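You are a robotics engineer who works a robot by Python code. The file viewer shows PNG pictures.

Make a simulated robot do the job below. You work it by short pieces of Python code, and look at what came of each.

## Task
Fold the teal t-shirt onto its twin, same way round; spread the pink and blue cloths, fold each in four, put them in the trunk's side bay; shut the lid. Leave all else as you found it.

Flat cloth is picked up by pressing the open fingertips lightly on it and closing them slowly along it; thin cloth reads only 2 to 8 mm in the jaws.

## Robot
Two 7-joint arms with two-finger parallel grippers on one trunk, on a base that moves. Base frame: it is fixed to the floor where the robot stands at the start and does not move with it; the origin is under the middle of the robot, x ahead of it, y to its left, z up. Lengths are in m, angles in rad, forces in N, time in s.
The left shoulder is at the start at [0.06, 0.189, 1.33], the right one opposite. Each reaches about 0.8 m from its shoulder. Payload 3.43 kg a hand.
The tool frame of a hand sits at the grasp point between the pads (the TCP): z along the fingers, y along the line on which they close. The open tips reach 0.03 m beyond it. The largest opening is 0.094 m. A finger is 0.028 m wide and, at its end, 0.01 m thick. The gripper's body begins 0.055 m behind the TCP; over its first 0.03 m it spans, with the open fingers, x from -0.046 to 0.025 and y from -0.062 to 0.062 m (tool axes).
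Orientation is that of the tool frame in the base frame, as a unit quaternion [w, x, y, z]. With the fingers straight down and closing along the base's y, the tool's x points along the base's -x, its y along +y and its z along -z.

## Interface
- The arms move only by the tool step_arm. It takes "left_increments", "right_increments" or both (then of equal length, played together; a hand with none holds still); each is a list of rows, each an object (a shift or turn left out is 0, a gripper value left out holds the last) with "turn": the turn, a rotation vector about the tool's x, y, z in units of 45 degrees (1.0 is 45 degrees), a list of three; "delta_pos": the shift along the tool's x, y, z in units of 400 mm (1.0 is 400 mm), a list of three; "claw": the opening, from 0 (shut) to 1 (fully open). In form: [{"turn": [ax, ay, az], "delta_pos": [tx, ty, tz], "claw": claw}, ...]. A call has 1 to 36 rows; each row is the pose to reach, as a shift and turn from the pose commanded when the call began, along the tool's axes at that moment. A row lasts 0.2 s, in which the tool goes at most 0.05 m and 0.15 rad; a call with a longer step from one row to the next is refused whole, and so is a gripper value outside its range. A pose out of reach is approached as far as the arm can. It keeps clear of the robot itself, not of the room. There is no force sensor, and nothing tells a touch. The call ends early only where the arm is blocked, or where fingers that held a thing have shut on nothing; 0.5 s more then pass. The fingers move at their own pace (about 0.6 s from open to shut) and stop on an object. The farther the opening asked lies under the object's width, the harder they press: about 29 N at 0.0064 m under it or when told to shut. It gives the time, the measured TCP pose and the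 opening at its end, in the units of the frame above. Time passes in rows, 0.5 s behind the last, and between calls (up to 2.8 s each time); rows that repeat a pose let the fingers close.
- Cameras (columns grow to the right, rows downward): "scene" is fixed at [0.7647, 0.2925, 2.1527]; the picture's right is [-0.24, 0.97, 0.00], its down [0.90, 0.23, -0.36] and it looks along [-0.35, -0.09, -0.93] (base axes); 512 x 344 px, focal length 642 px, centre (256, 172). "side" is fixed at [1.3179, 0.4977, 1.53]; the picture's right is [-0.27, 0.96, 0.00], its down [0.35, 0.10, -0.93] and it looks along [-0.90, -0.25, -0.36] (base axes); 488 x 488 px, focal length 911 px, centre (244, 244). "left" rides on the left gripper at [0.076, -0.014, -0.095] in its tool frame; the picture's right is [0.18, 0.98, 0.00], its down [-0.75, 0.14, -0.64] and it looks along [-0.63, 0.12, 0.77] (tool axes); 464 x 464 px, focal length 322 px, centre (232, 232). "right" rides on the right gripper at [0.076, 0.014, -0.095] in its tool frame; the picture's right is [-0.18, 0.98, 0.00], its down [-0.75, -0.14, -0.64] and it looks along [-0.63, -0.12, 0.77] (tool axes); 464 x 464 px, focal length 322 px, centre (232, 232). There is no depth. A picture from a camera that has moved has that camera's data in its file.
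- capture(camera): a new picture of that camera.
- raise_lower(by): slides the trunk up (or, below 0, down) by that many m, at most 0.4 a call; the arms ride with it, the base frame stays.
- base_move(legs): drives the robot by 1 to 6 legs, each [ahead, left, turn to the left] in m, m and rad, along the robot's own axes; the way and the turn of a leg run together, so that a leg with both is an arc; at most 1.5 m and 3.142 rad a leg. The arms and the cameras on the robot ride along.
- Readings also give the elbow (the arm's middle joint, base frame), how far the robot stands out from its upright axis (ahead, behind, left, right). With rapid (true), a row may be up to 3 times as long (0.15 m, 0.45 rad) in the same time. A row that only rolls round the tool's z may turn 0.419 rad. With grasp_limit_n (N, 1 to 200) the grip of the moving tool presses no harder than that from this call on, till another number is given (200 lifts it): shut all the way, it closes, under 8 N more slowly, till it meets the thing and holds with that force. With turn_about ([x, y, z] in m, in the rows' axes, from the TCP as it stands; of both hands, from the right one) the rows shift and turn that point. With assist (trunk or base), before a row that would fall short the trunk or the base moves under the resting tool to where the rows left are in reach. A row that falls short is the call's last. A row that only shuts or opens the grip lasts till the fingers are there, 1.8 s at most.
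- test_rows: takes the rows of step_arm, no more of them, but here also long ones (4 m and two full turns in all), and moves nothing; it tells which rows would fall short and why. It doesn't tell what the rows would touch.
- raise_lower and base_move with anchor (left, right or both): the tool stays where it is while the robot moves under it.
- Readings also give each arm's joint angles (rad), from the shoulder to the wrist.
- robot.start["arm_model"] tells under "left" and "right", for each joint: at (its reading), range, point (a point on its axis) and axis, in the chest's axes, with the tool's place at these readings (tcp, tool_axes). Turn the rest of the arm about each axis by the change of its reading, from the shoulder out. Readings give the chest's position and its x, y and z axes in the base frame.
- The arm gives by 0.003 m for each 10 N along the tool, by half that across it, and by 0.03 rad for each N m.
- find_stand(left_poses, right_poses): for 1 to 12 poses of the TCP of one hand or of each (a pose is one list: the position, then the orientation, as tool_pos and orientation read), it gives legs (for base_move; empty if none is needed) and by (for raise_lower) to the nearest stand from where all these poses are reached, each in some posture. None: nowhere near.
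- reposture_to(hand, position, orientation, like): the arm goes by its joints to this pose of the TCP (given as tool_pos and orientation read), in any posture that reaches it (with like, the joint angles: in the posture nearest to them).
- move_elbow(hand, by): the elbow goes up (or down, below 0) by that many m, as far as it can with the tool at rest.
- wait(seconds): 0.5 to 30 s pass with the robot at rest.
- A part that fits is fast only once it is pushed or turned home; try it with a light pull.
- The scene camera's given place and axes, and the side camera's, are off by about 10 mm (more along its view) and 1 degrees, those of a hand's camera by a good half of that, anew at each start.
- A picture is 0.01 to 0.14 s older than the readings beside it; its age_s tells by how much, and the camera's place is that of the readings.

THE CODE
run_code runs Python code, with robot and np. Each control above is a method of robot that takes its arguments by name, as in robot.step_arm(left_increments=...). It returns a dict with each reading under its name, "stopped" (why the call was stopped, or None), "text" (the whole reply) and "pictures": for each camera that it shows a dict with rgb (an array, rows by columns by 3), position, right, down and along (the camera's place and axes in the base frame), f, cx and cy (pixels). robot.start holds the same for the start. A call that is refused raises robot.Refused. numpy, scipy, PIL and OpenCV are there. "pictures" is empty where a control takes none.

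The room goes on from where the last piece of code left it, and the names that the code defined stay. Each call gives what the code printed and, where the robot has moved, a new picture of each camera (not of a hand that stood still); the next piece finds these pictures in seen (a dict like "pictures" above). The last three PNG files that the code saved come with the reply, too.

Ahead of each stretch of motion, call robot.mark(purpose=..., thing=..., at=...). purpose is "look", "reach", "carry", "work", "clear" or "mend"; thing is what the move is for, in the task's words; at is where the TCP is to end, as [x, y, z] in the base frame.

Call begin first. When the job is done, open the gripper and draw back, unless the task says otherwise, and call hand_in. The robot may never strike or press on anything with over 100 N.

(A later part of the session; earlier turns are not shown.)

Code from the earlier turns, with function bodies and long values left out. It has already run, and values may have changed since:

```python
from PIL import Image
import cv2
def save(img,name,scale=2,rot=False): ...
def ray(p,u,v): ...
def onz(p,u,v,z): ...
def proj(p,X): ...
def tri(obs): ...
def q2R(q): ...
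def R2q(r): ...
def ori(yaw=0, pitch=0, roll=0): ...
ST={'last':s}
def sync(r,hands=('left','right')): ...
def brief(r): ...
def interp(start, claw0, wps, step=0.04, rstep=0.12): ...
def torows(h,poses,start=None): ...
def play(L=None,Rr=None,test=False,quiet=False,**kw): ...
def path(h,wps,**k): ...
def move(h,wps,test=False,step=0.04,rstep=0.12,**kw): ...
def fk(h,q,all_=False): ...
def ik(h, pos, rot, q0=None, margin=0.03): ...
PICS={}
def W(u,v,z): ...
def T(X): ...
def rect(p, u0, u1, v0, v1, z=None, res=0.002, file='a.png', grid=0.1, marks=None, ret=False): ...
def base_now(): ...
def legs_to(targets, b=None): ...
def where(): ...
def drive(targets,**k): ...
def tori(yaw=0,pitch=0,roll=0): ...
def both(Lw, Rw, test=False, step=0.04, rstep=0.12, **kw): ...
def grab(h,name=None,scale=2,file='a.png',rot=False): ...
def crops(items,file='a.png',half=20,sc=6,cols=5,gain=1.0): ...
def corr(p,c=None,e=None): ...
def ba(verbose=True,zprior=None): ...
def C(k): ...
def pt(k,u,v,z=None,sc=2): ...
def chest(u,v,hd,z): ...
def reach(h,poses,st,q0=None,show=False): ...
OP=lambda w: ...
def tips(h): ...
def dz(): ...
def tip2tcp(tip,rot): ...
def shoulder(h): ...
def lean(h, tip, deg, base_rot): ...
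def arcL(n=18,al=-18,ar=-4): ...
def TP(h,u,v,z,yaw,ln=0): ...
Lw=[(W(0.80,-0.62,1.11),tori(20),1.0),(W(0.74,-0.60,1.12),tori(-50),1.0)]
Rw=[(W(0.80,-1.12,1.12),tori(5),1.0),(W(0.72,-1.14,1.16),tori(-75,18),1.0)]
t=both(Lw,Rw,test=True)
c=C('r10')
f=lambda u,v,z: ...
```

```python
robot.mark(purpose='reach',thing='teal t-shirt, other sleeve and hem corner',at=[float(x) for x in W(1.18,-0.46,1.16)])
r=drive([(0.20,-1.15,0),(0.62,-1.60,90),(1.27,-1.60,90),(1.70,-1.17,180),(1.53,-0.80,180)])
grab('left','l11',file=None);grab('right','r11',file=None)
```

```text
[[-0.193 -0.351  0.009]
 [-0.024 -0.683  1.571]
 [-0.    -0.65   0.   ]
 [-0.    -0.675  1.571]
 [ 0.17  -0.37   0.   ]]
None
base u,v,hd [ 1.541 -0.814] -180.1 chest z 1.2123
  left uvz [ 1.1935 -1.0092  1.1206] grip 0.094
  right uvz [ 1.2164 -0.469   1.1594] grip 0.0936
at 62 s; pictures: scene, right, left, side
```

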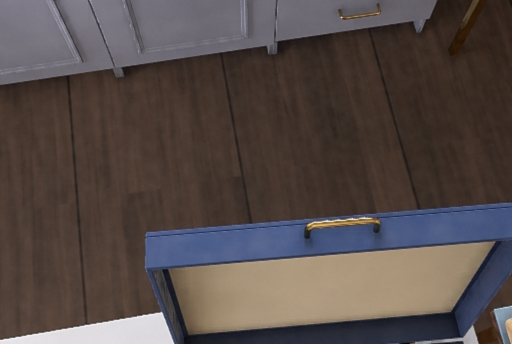

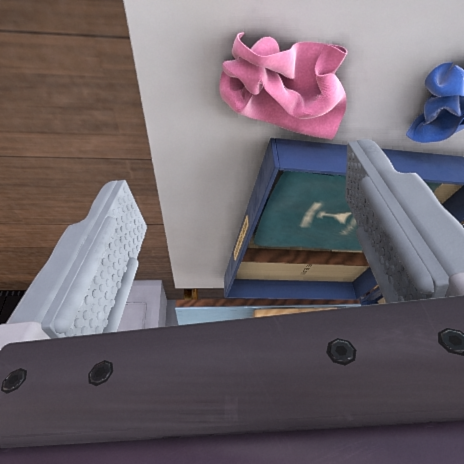

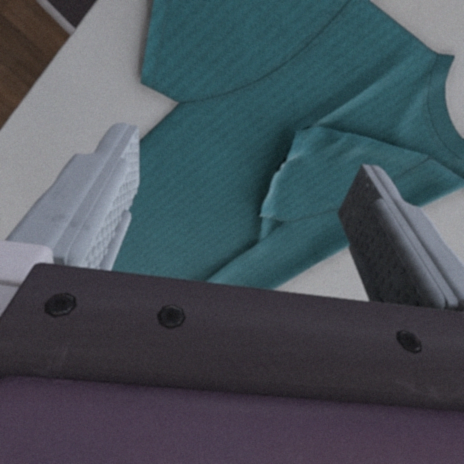

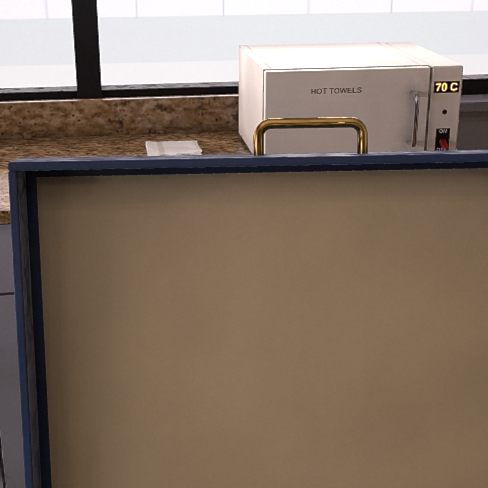

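```python
rect(C('l11'),0.7,1.4,-1.3,-0.45,z=0.803,res=0.001,file='a.png')
rect(C('r11'),0.6,1.4,-0.5,0.5,z=0.803,res=0.001,file='b.png')
save(PICS['r11']['rgb'],'c.png',2)
```

```text
at 62 s; pictures: a.png, b.png, c.png
```

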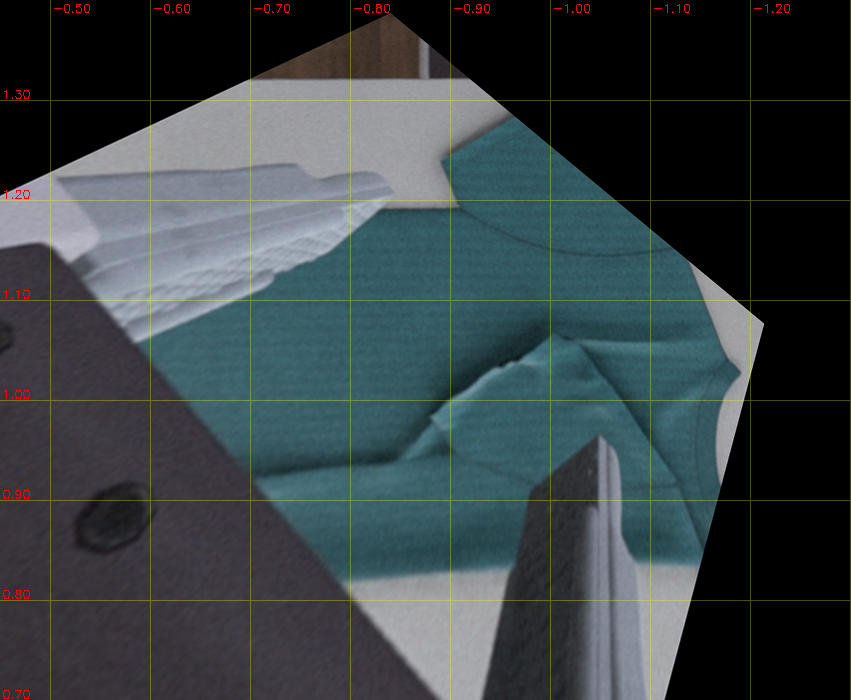

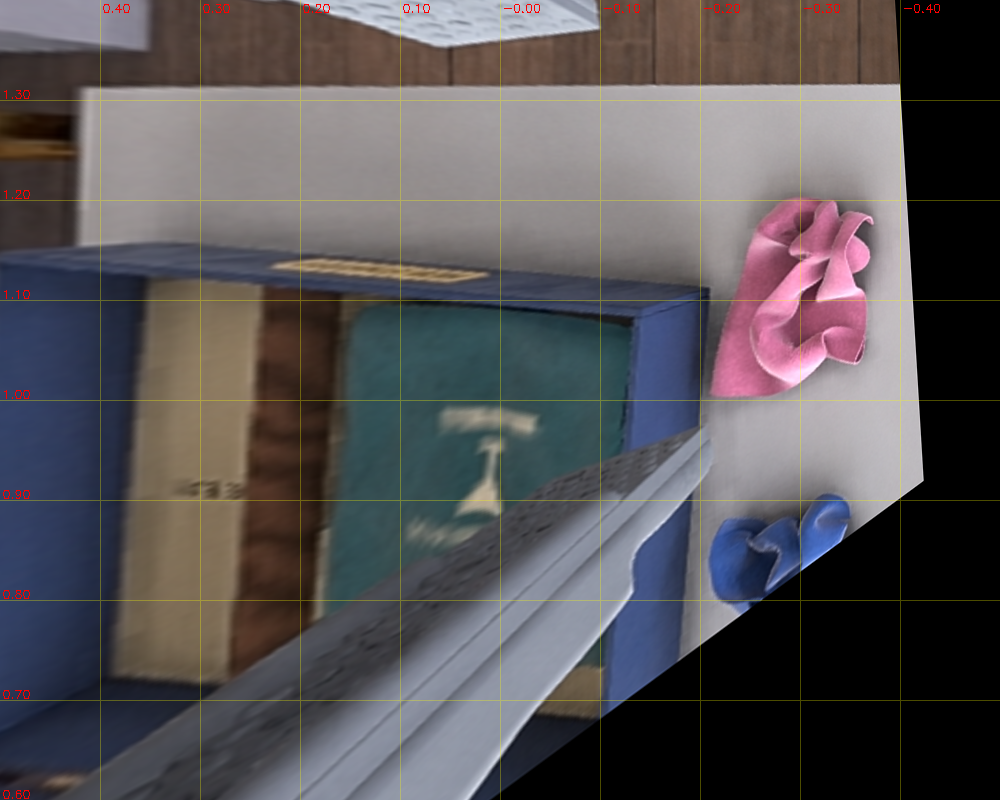

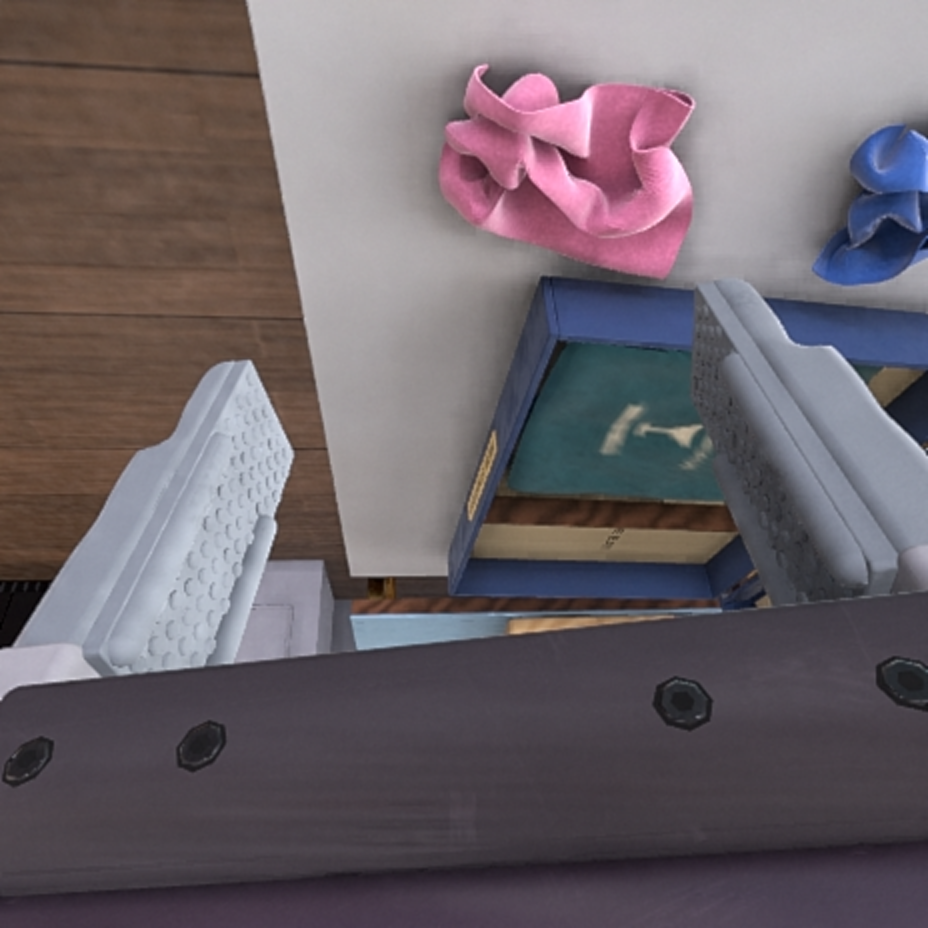

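```python
robot.mark(purpose='reach',thing='teal t-shirt, other sleeve and hem corner',at=[float(x) for x in W(1.163,-0.522,0.83)])
Lw=[(W(1.25,-1.02,0.94),tori(90),OP(0.05)),(W(1.295,-1.02,0.865),None,OP(0.046))]
Rw=[(W(1.17,-0.51,0.94),tori(90),OP(0.05)),(W(1.163,-0.522,0.865),None,OP(0.042))]
t=both(Lw,Rw,test=True)
if 'every row' in t['text']:
    r=both(Lw,Rw,quiet=True);dz()
    grab('left','l12',file=None);grab('right','r12',file=None)
    rect(C('l12'),1.15,1.4,-1.12,-0.85,z=0.802,res=0.0004,grid=0.02,marks=tips('left'),file='a.png')
    rect(C('r12'),1.05,1.27,-0.62,-0.4,z=0.802,res=0.0004,grid=0.02,marks=tips('right'),file='b.png')
```

```text
every row is in reach
give (measured-commanded) uvz mm: {'left': [0.4, 0.2, 0.5], 'right': [-0.7, -0.2, 0.3]} z 0.8655 0.8653 grip 0.0472 0.0416
at 65 s; pictures: scene, right, left, side, a.png, b.png
```

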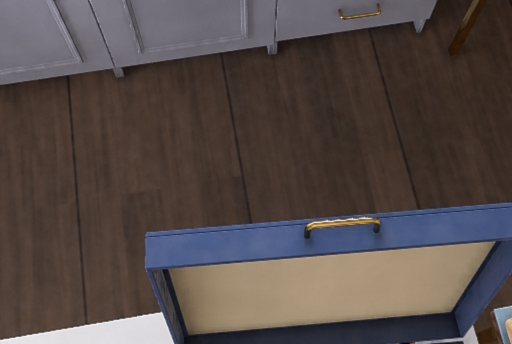

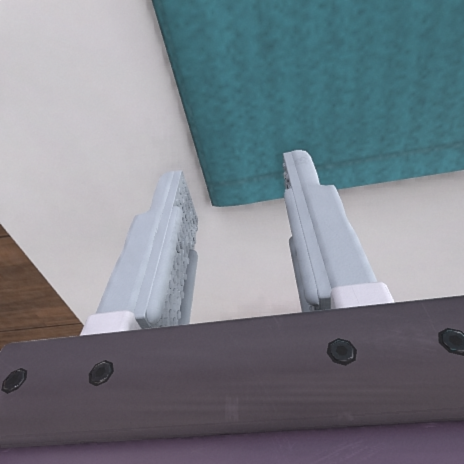

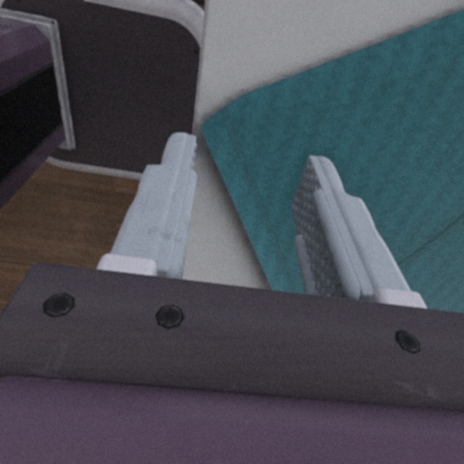

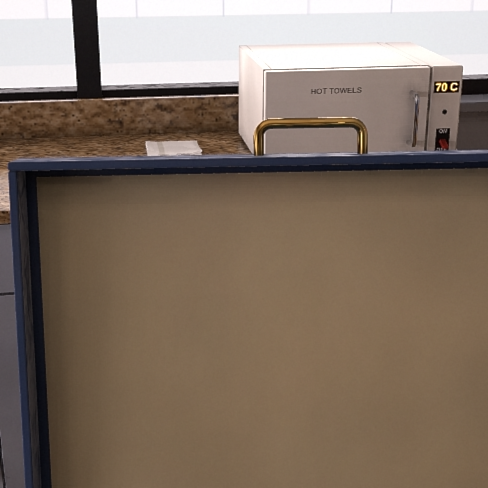

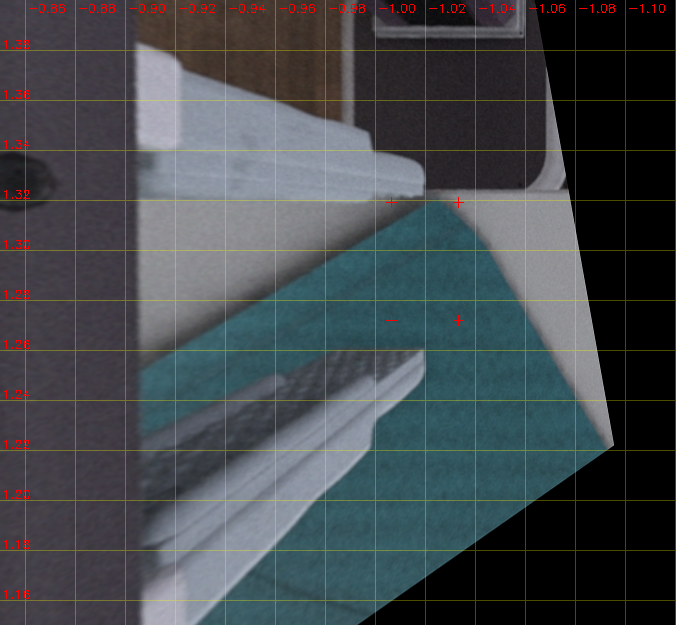

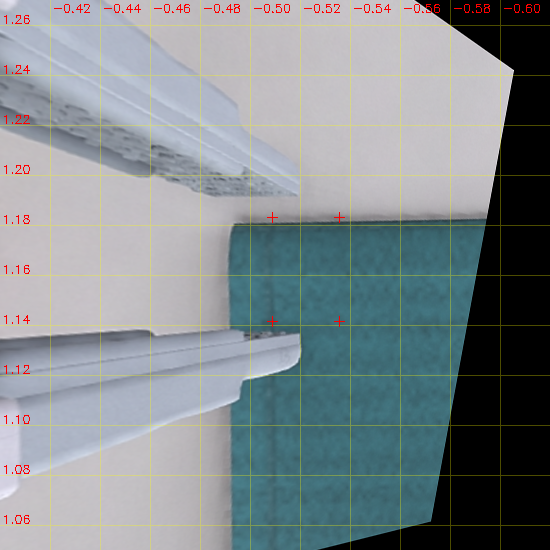

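```python
r=both([(W(1.2865,-1.024,0.84),None,None),(W(1.2865,-1.024,0.8275),None,None)],[(W(1.153,-0.516,0.84),None,None),(W(1.153,-0.516,0.8295),None,None)],step=0.015,quiet=True);dz()
gl=ST['last']['left_tool_pos'][2]-0.8275;gr=ST['last']['right_tool_pos'][2]-0.8295
if gl>0.0008 and gr>0.0008:
    zl=ST['last']['left_tool_pos'][2]-0.0018;zr=ST['last']['right_tool_pos'][2]-0.0018
    robot.mark(purpose='work',thing='teal t-shirt: pinch and fold the other side in',at=[float(x) for x in W(1.05,-0.516,0.845)])
    r=both([(W(1.2845,-1.024,zl),None,OP(0.043)),(W(1.2655,-1.024,zl),None,0.0,7),(None,None,0.0,2)],[(W(1.151,-0.516,zr),None,OP(0.038)),(W(1.1345,-0.516,zr),None,0.0,7),(None,None,0.0,2)],step=0.015,quiet=True);dz()
```

```text
give (measured-commanded) uvz mm: {'left': [0.6, -0.2, 1.8], 'right': [-0.9, -0.6, 3.0]} z 0.8293 0.8325 grip 0.0448 0.0416
give (measured-commanded) uvz mm: {'left': [1.3, -0.8, 1.6], 'right': [0.0, -0.6, 2.3]} z 0.8291 0.833 grip 0.0052 0.0056
at 68 s; pictures: scene, right, left, side
```

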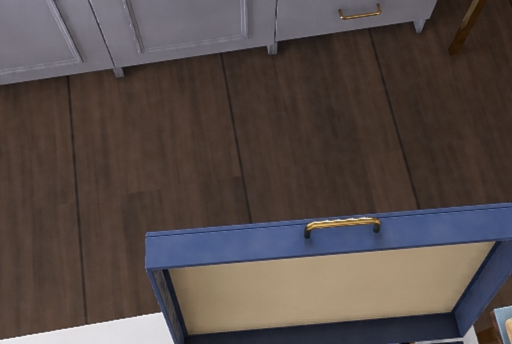

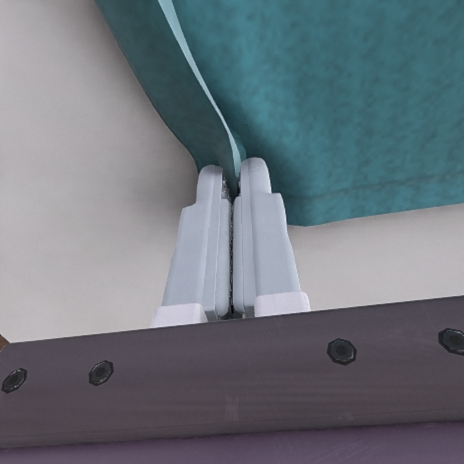

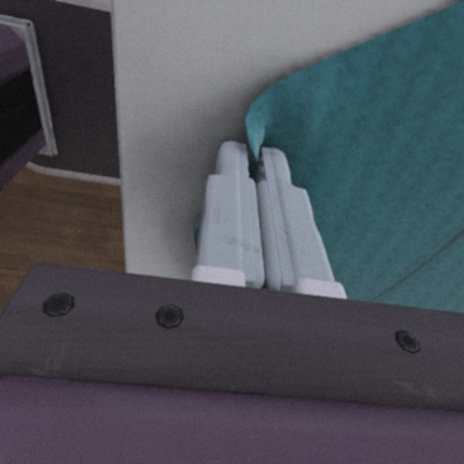

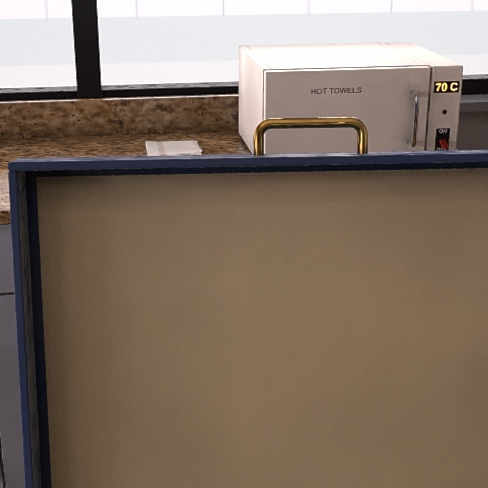

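```python
def arc2(n=16):
    L=[];Rr=[]
    for i in range(1,n+1):
        t=i/n;ph=np.pi*(3*t*t-2*t**3)*0.35+np.pi*t*0.65
        a=W(1.110+0.155*np.cos(ph),-1.024,0.800+0.019*t+0.135*np.sin(ph));rl=lean('left',a,0,tori(90))
        b=W(1.100+0.034*np.cos(ph),-0.516,0.803+0.011*t+0.032*np.sin(ph));rr=lean('right',b,-10*t,tori(90))
        L.append((tip2tcp(a,rl),rl,0.0));Rr.append((tip2tcp(b,rr),rr,0.0))
    return L,Rr
L,Rr=arc2()
Lw=[TP('left',0.945,-1.024,0.819,90,5)+(OP(0.024),3),TP('left',0.905,-1.015,0.819,90,12)+(None,3),TP('left',0.872,-1.005,0.826,90,20)+(None,3),TP('left',0.88,-1.01,0.87,90,20)+(None,2)]
Rw=[TP('right',1.056,-0.516,0.812,90,0)+(OP(0.024),3),TP('right',1.02,-0.516,0.811,90,0)+(None,3),TP('right',0.987,-0.516,0.812,90,2)+(None,3),TP('right',0.985,-0.52,0.86,90,3)+(None,2)]
L2=interp(L[-1][:2],0,Lw);R2=interp(Rr[-1][:2],0,Rw);print(len(L2),len(R2))
t=play(L+L2,Rr+R2,test=True)
if 'every row' in t['text']:
    r=play(L+L2,Rr+R2,quiet=True);dz()
    robot.mark(purpose='clear',thing='teal t-shirt',at=[float(x) for x in W(1.05,-0.66,1.10)])
    r=both([(W(1.03,-1.13,1.12),tori(95),1.0)],[(W(1.05,-0.70,1.10),tori(95),1.0)],quiet=True)
    grab('left','l13',file=None);grab('right','r13',file=None)
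    rect(C('l13'),0.7,1.25,-1.25,-0.6,z=0.805,res=0.001,file='b.png');rect(C('r13'),0.7,1.25,-0.9,-0.3,z=0.805,res=0.001,file='c.png')
```

```text
11 11
every row is in reach
give (measured-commanded) uvz mm: {'left': [0.8, -0.5, -0.3], 'right': [-0.3, -0.7, 0.2]} z 0.8979 0.8902 grip 0.024 0.024
at 77 s; pictures: scene, right, left, side, b.png, c.png
```

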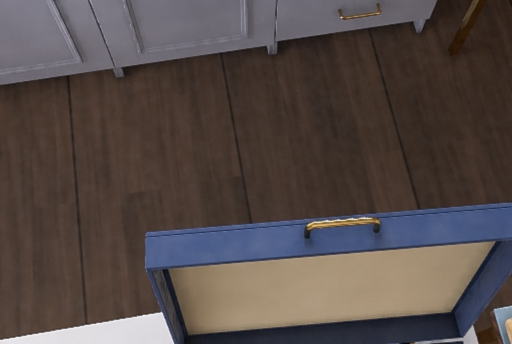

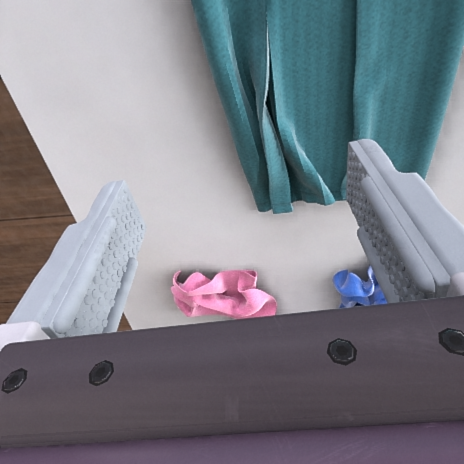

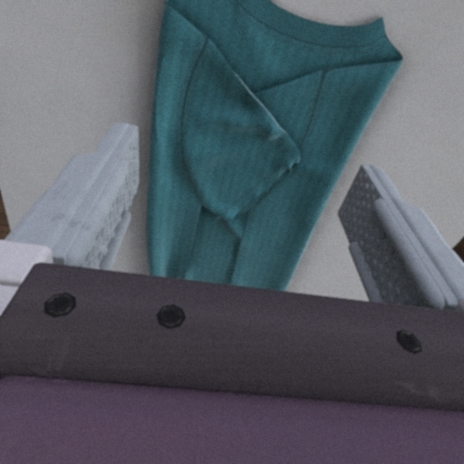

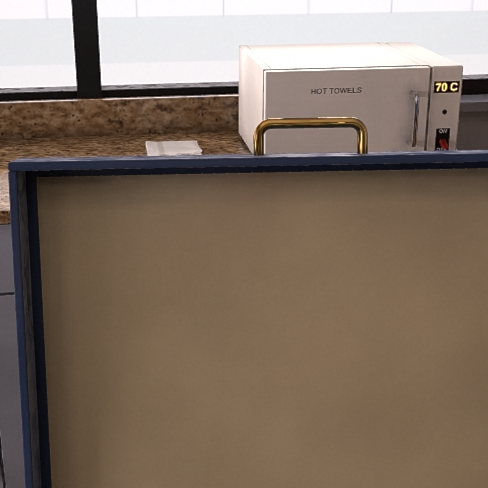

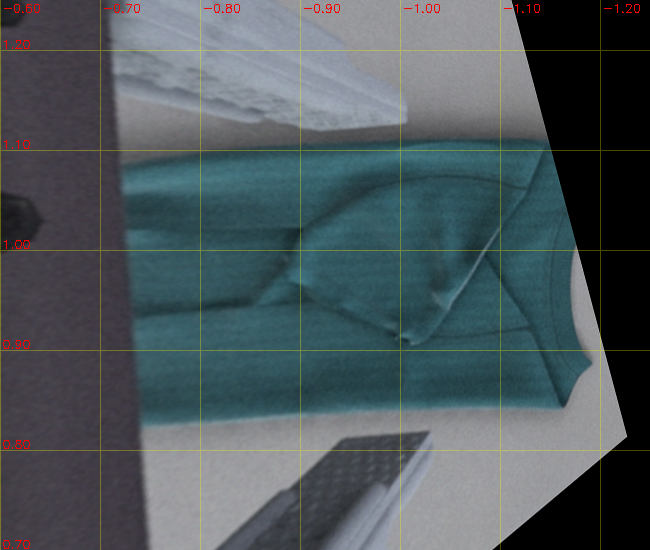

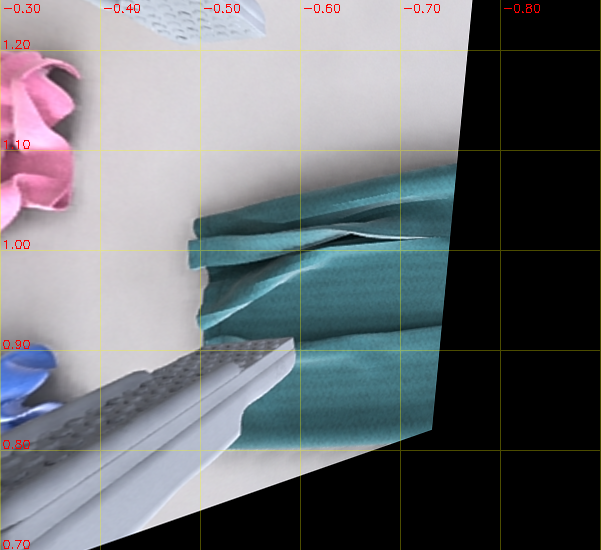

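```python
def zoom(k,u0,v0,u1,v1,sc=4,file='a.png',gain=1.0):
    im=(PICS[k] if isinstance(k,str) else k)['rgb'][v0:v1,u0:u1]
    im=np.clip(cv2.resize(np.ascontiguousarray(im),None,fx=sc,fy=sc,interpolation=cv2.INTER_CUBIC)*gain,0,255).astype(np.uint8)
    Image.fromarray(im).save(file)
zoom('r13',180,0,464,240,4,'a.png',1.2)
rect(C('r13'),0.78,1.15,-0.78,-0.45,z=0.808,res=0.0004,grid=0.02,file='b.png')
```

```text
at 77 s; pictures: a.png, b.png
```

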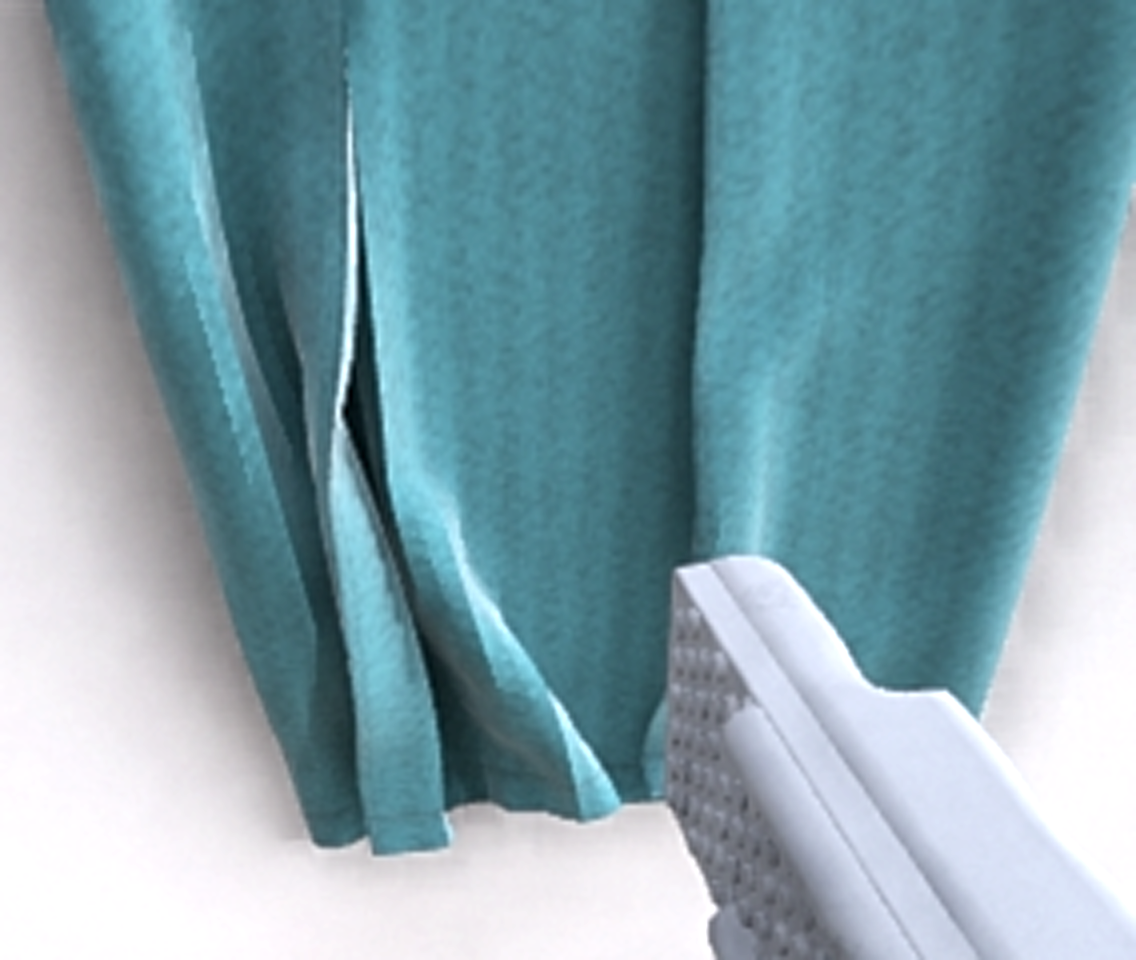

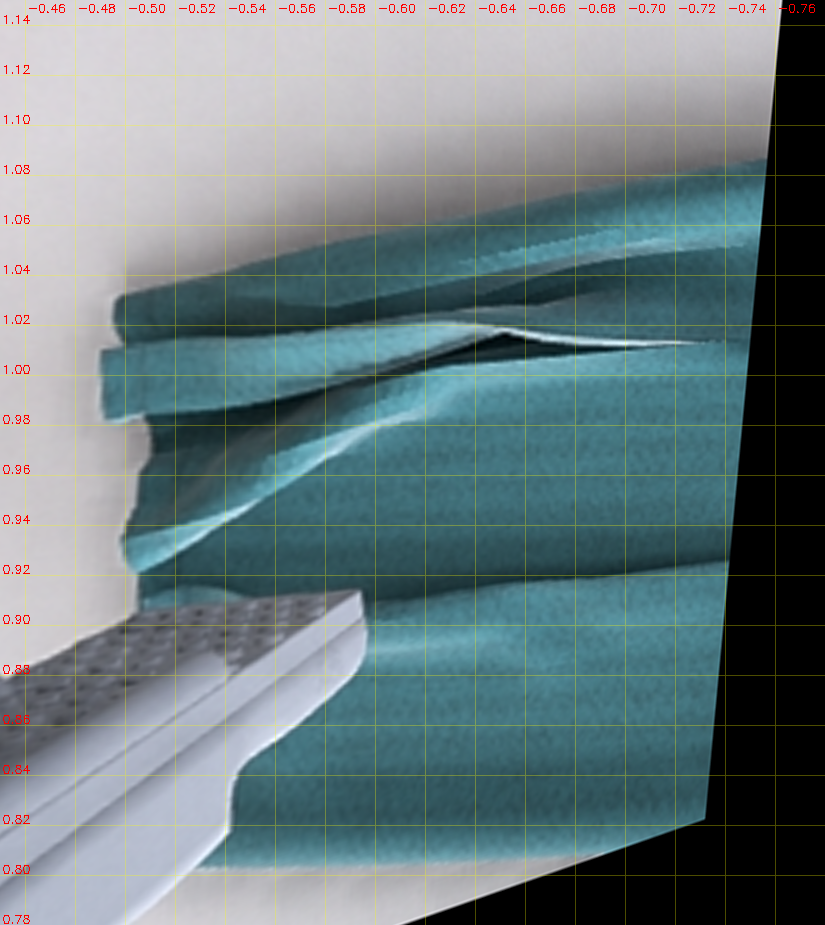

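```python
robot.mark(purpose='mend',thing='teal t-shirt: draw the pushed-in hem corner back out',at=[float(x) for x in W(1.078,-0.518,0.835)])
r=move('right',[TP('right',1.014,-0.52,0.85,90)+(0.0,),TP('right',1.014,-0.518,0.8055,90)+(0.0,4)],quiet=True);dz()
grab('right','r14',file='a.png')
r=move('right',[TP('right',1.080,-0.516,0.8055,90)+(0.0,7)],quiet=True);dz()
grab('right','r15',file='b.png')
rect(C('r15'),0.88,1.15,-0.62,-0.45,z=0.806,res=0.0004,grid=0.02,file='c.png')
```

```text
give (measured-commanded) uvz mm: {'left': [-2.4, 2.0, -6.0], 'right': [0.2, -0.4, 2.8]} z 1.114 0.8383 grip 0.094 0.0
give (measured-commanded) uvz mm: {'left': [-2.9, 2.3, -6.1], 'right': [-1.1, 0.1, 2.0]} z 1.1139 0.8375 grip 0.094 0.0
at 82 s; pictures: scene, right, side, a.png, b.png, c.png
```

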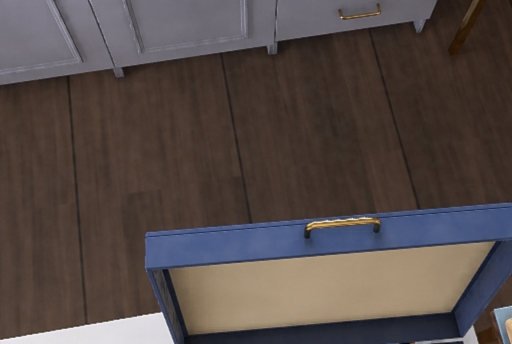

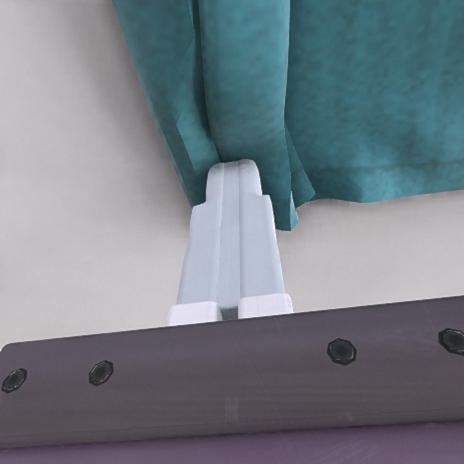

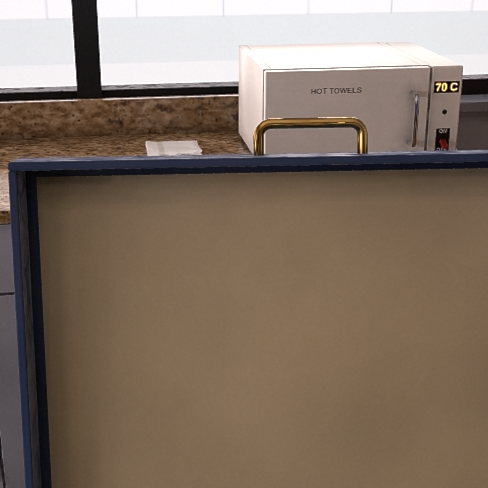

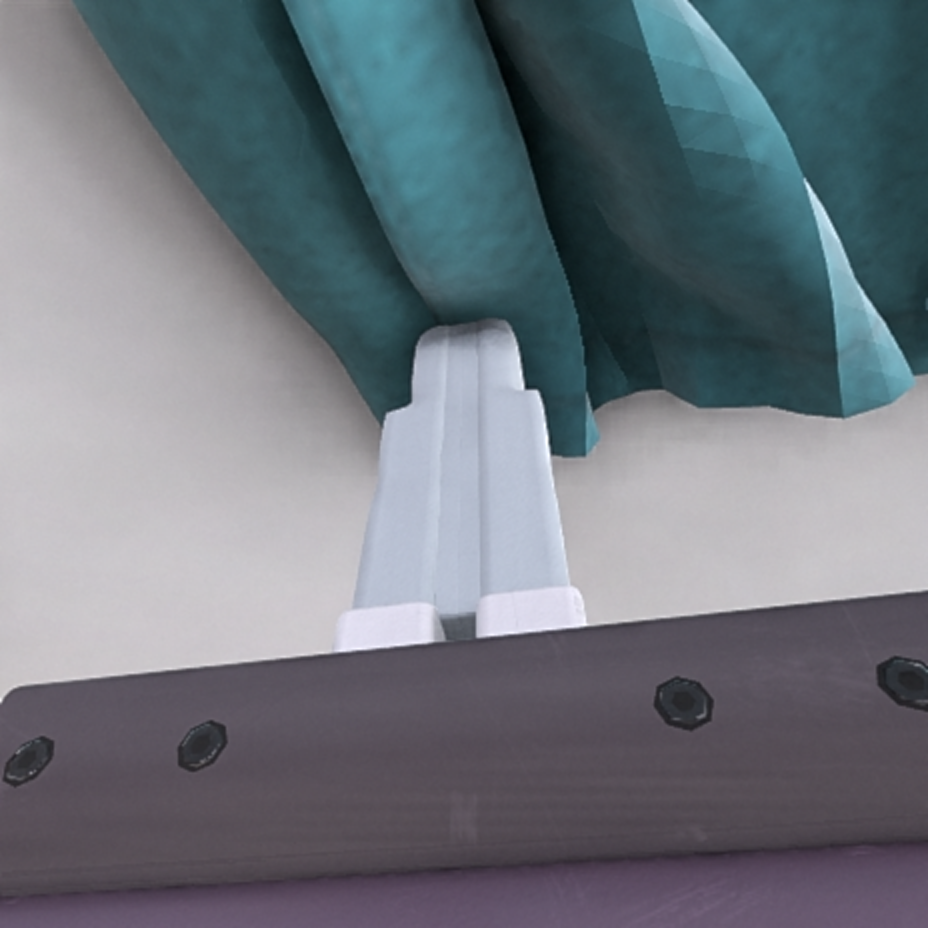

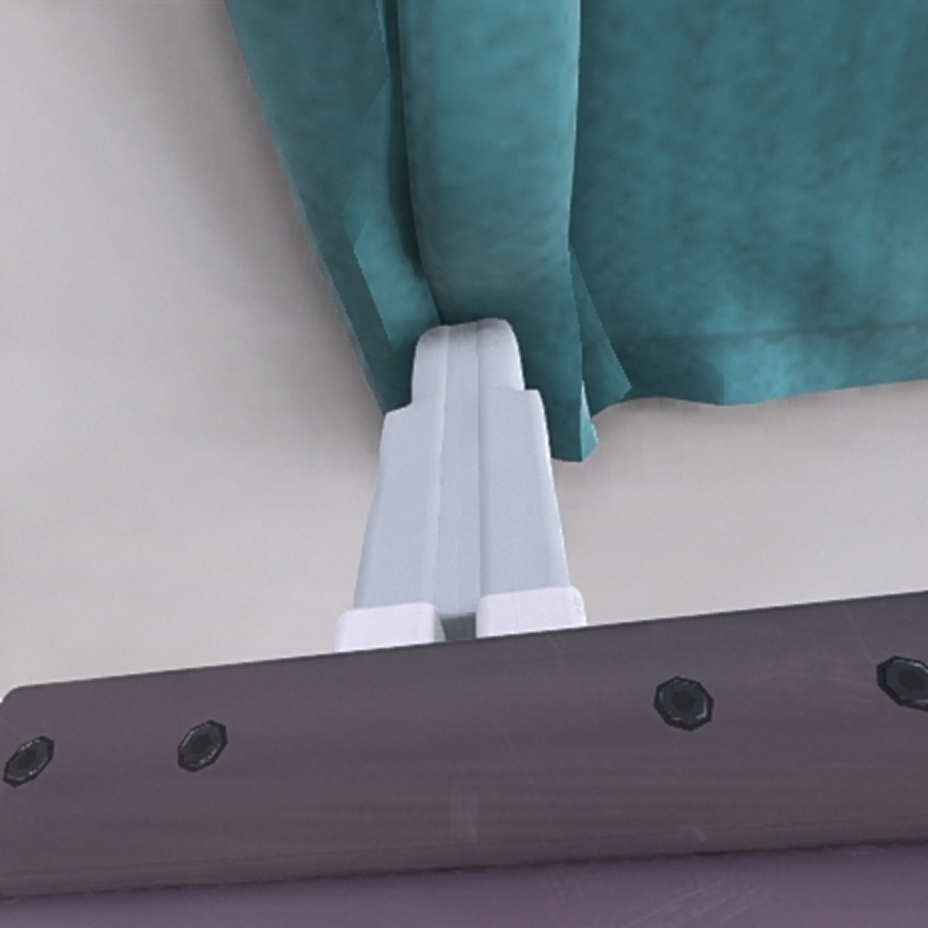

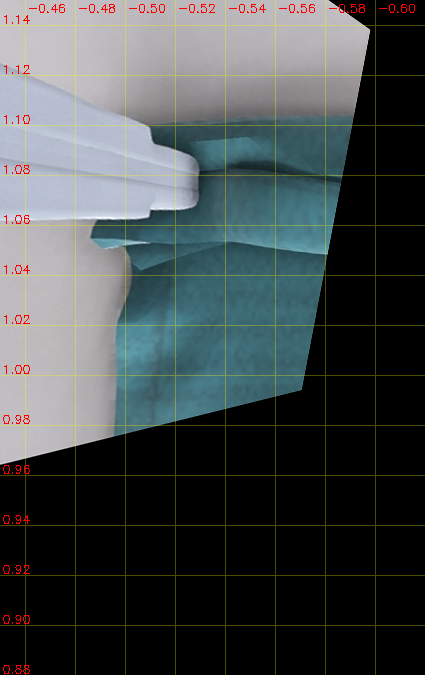

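```python
r=move('right',[TP('right',1.0805-0.030,-0.516,0.8055,90)+(OP(0.06),10)],quiet=True);dz()
grab('right','r16',file='a.png')
r=move('right',[TP('right',1.05,-0.516,0.83,90)+(None,2),(W(1.03,-0.64,1.04),tori(90),OP(0.06))]);dz()
grab('right','r17',file='b.png')
rect(C('r17'),0.75,1.15,-0.78,-0.42,z=0.806,res=0.0005,grid=0.05,file='c.png')
```

```text
give (measured-commanded) uvz mm: {'left': [-2.8, 2.2, -6.0], 'right': [-0.2, -0.1, 2.0]} z 1.114 0.8375 grip 0.094 0.0592
t 86.6 stopped None base [1.7391, -0.1135, -2.722] chest z 1.2155
  left [1.3975, -0.6101, 1.1136] [0.004, 0.861, -0.509, -0.003] grip 0.094 q [0.276, 0.576, 0.169, 1.414, 0.005, 0.969, -1.765] cmd [ 1.4016 -0.6109  1.12  ]
  right [1.2017, -0.1644, 1.0398] [0.001, 0.839, -0.545, -0.001] grip 0.0596 q [-0.038, 0.595, 0.312, 1.471, 0.0, 0.759, 1.607] cmd [ 1.2016 -0.1636  1.04  ]
give (measured-commanded) uvz mm: {'left': [-3.4, 2.4, -6.4], 'right': [-0.2, -0.8, -0.2]} z 1.1136 1.0398 grip 0.094 0.0596
at 87 s; pictures: scene, right, side, a.png, b.png, c.png
```

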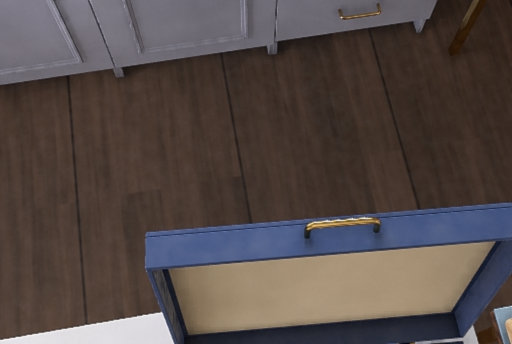

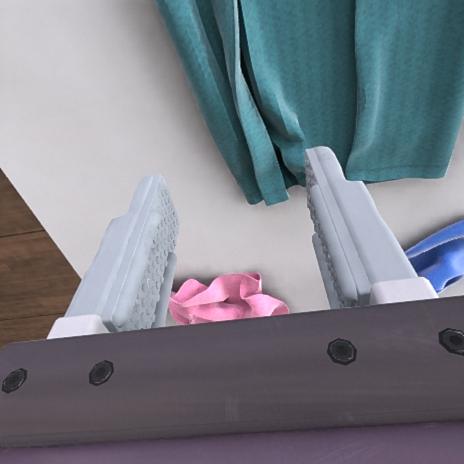

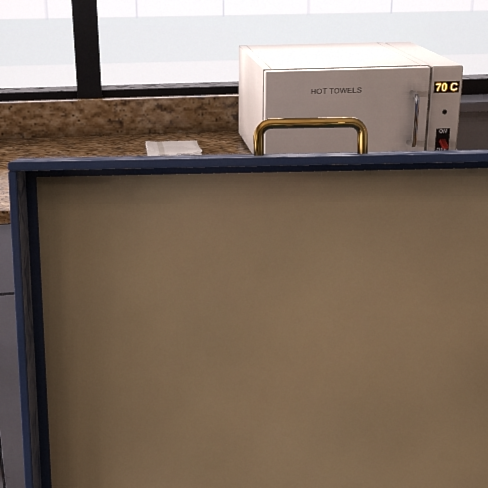

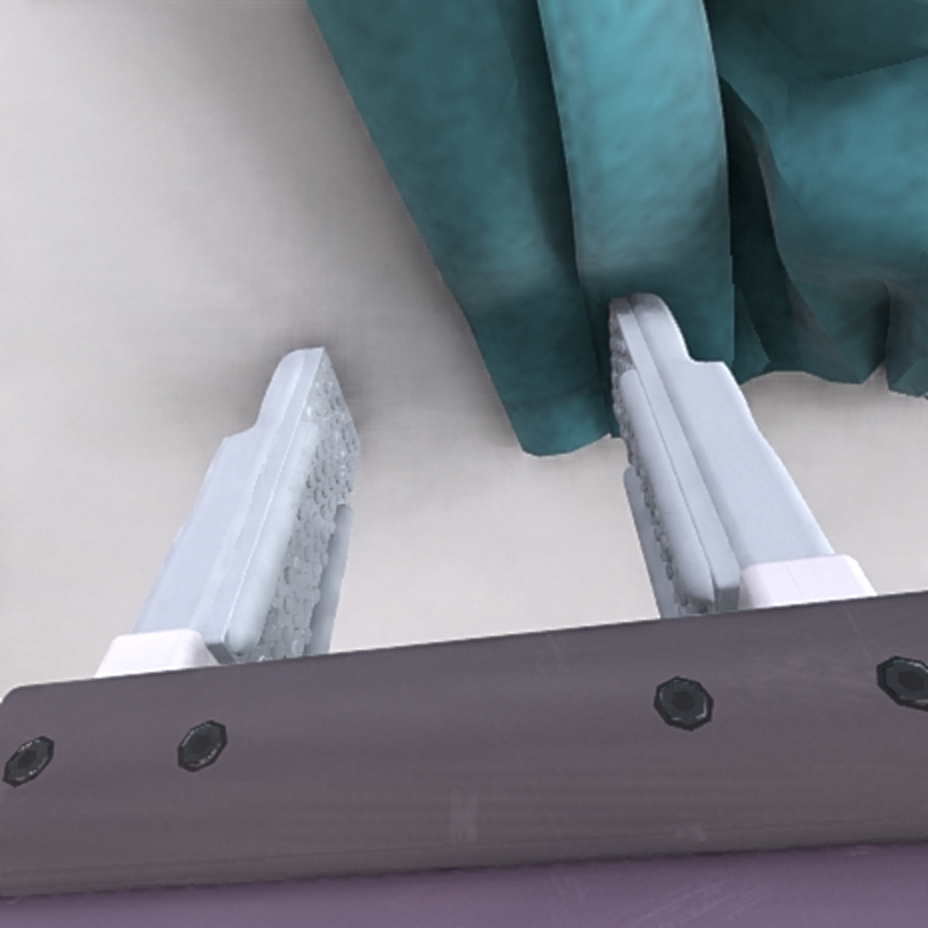

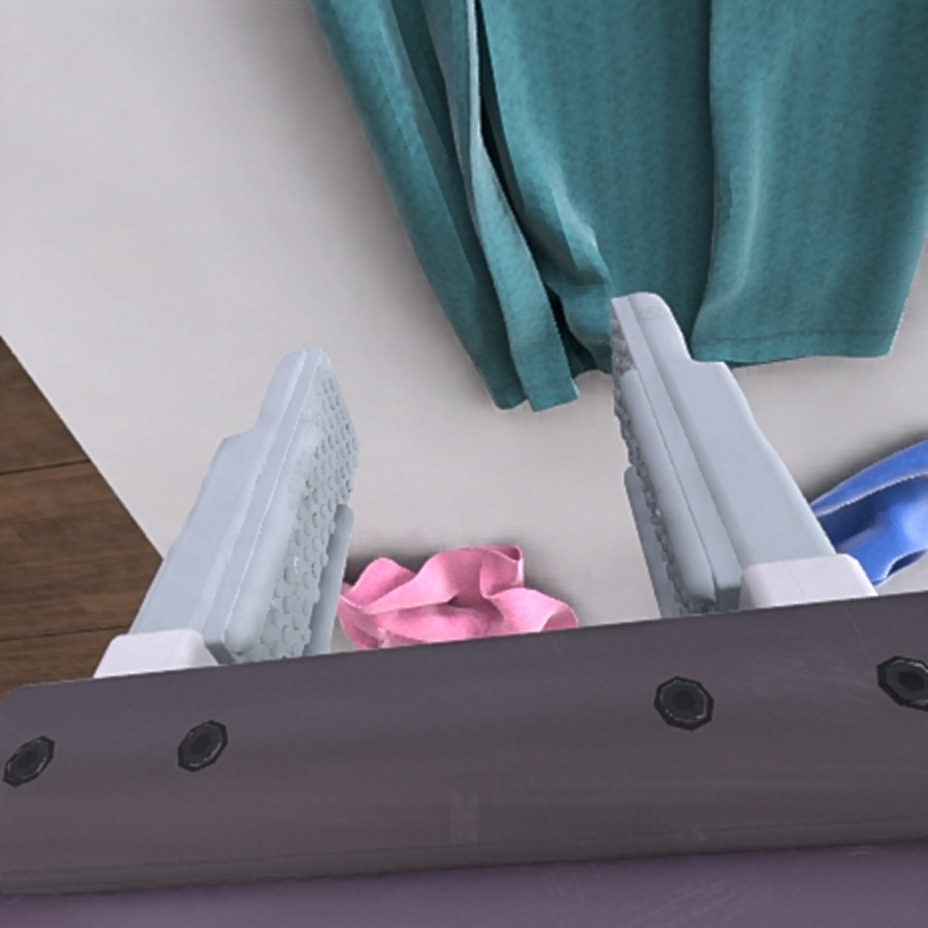

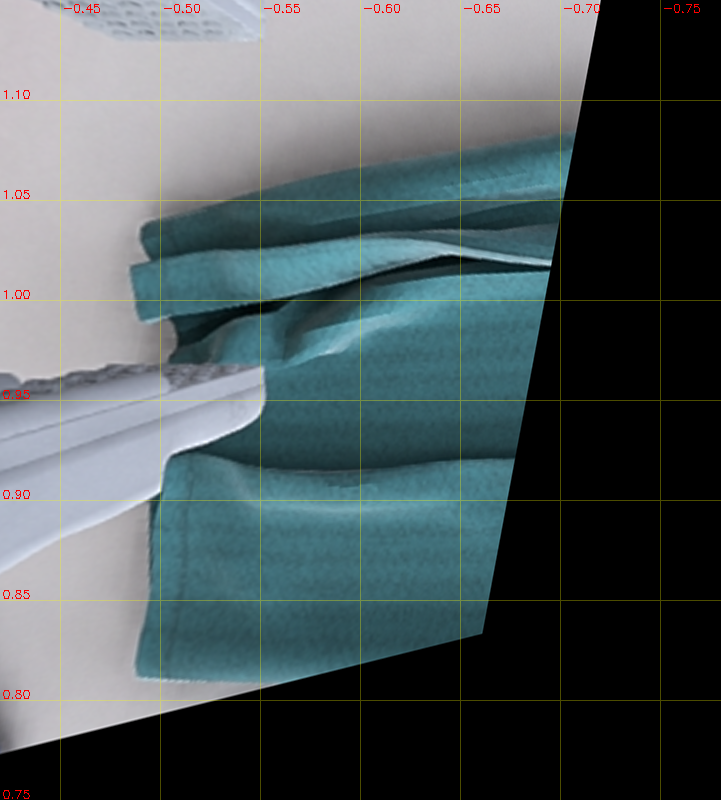

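```python
r0_=robot.capture(camera='right');print(r0_['text'][:300])
robot.mark(purpose='mend',thing='teal t-shirt: draw the hem corner back out',at=[float(x) for x in W(1.082,-0.516,0.835)])
r=move('right',[TP('right',1.024,-0.52,0.85,90)+(0.0,),TP('right',1.024,-0.518,0.806,90)+(0.0,4),TP('right',1.083,-0.516,0.806,90)+(0.0,6)],quiet=True);dz()
robot.mark(purpose='clear',thing='teal t-shirt',at=[float(x) for x in W(1.12,-0.66,1.04)])
r=move('right',[TP('right',1.083,-0.516,0.84,90)+(0.0,2),(W(1.06,-0.66,1.05),tori(95),1.0)],quiet=True);dz()
grab('right','r18',file='b.png')
rect(C('r18'),0.75,1.15,-0.78,-0.42,z=0.806,res=0.0005,grid=0.05,file='c.png')
# column front, from the two pictures that show the base plate
for k,pts in(('r5',[(393,41),(378,163)]),('l12',[(50,15),(73,149)])):
    for z in(0.18,0.22,0.26): print(k,z,[pt(k,a,b,z,sc=1)[:2] for a,b in pts],T(np.r_[PICS[k]['base'][:2],0]).round(3))
```

```text
taken
give (measured-commanded) uvz mm: {'left': [-3.0, 2.5, -6.2], 'right': [-0.4, 0.2, 0.9]} z 1.1138 0.8369 grip 0.094 0.0
give (measured-commanded) uvz mm: {'left': [-3.5, 2.3, -6.5], 'right': [-0.2, -0.4, -0.3]} z 1.1135 1.0497 grip 0.094 0.094
r5 0.18 [array([ 0.284, -0.922]), array([ 0.286, -0.635])] [ 0.395 -0.8    0.   ]
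r5 0.22 [array([ 0.3  , -0.931]), array([ 0.302, -0.659])] [ 0.395 -0.8    0.   ]
r5 0.26 [array([ 0.316, -0.94 ]), array([ 0.318, -0.683])] [ 0.395 -0.8    0.   ]
l12 0.18 [array([ 1.674, -0.938]), array([ 1.669, -0.64 ])] [ 1.541 -0.814  0.   ]
l12 0.22 [array([ 1.656, -0.946]), array([ 1.651, -0.663])] [ 1.541 -0.814  0.   ]
l12 0.26 [array([ 1.637, -0.954]), array([ 1.633, -0.686])] [ 1.541 -0.814  0.   ]
at 93 s; pictures: scene, right, side, b.png, c.png
```

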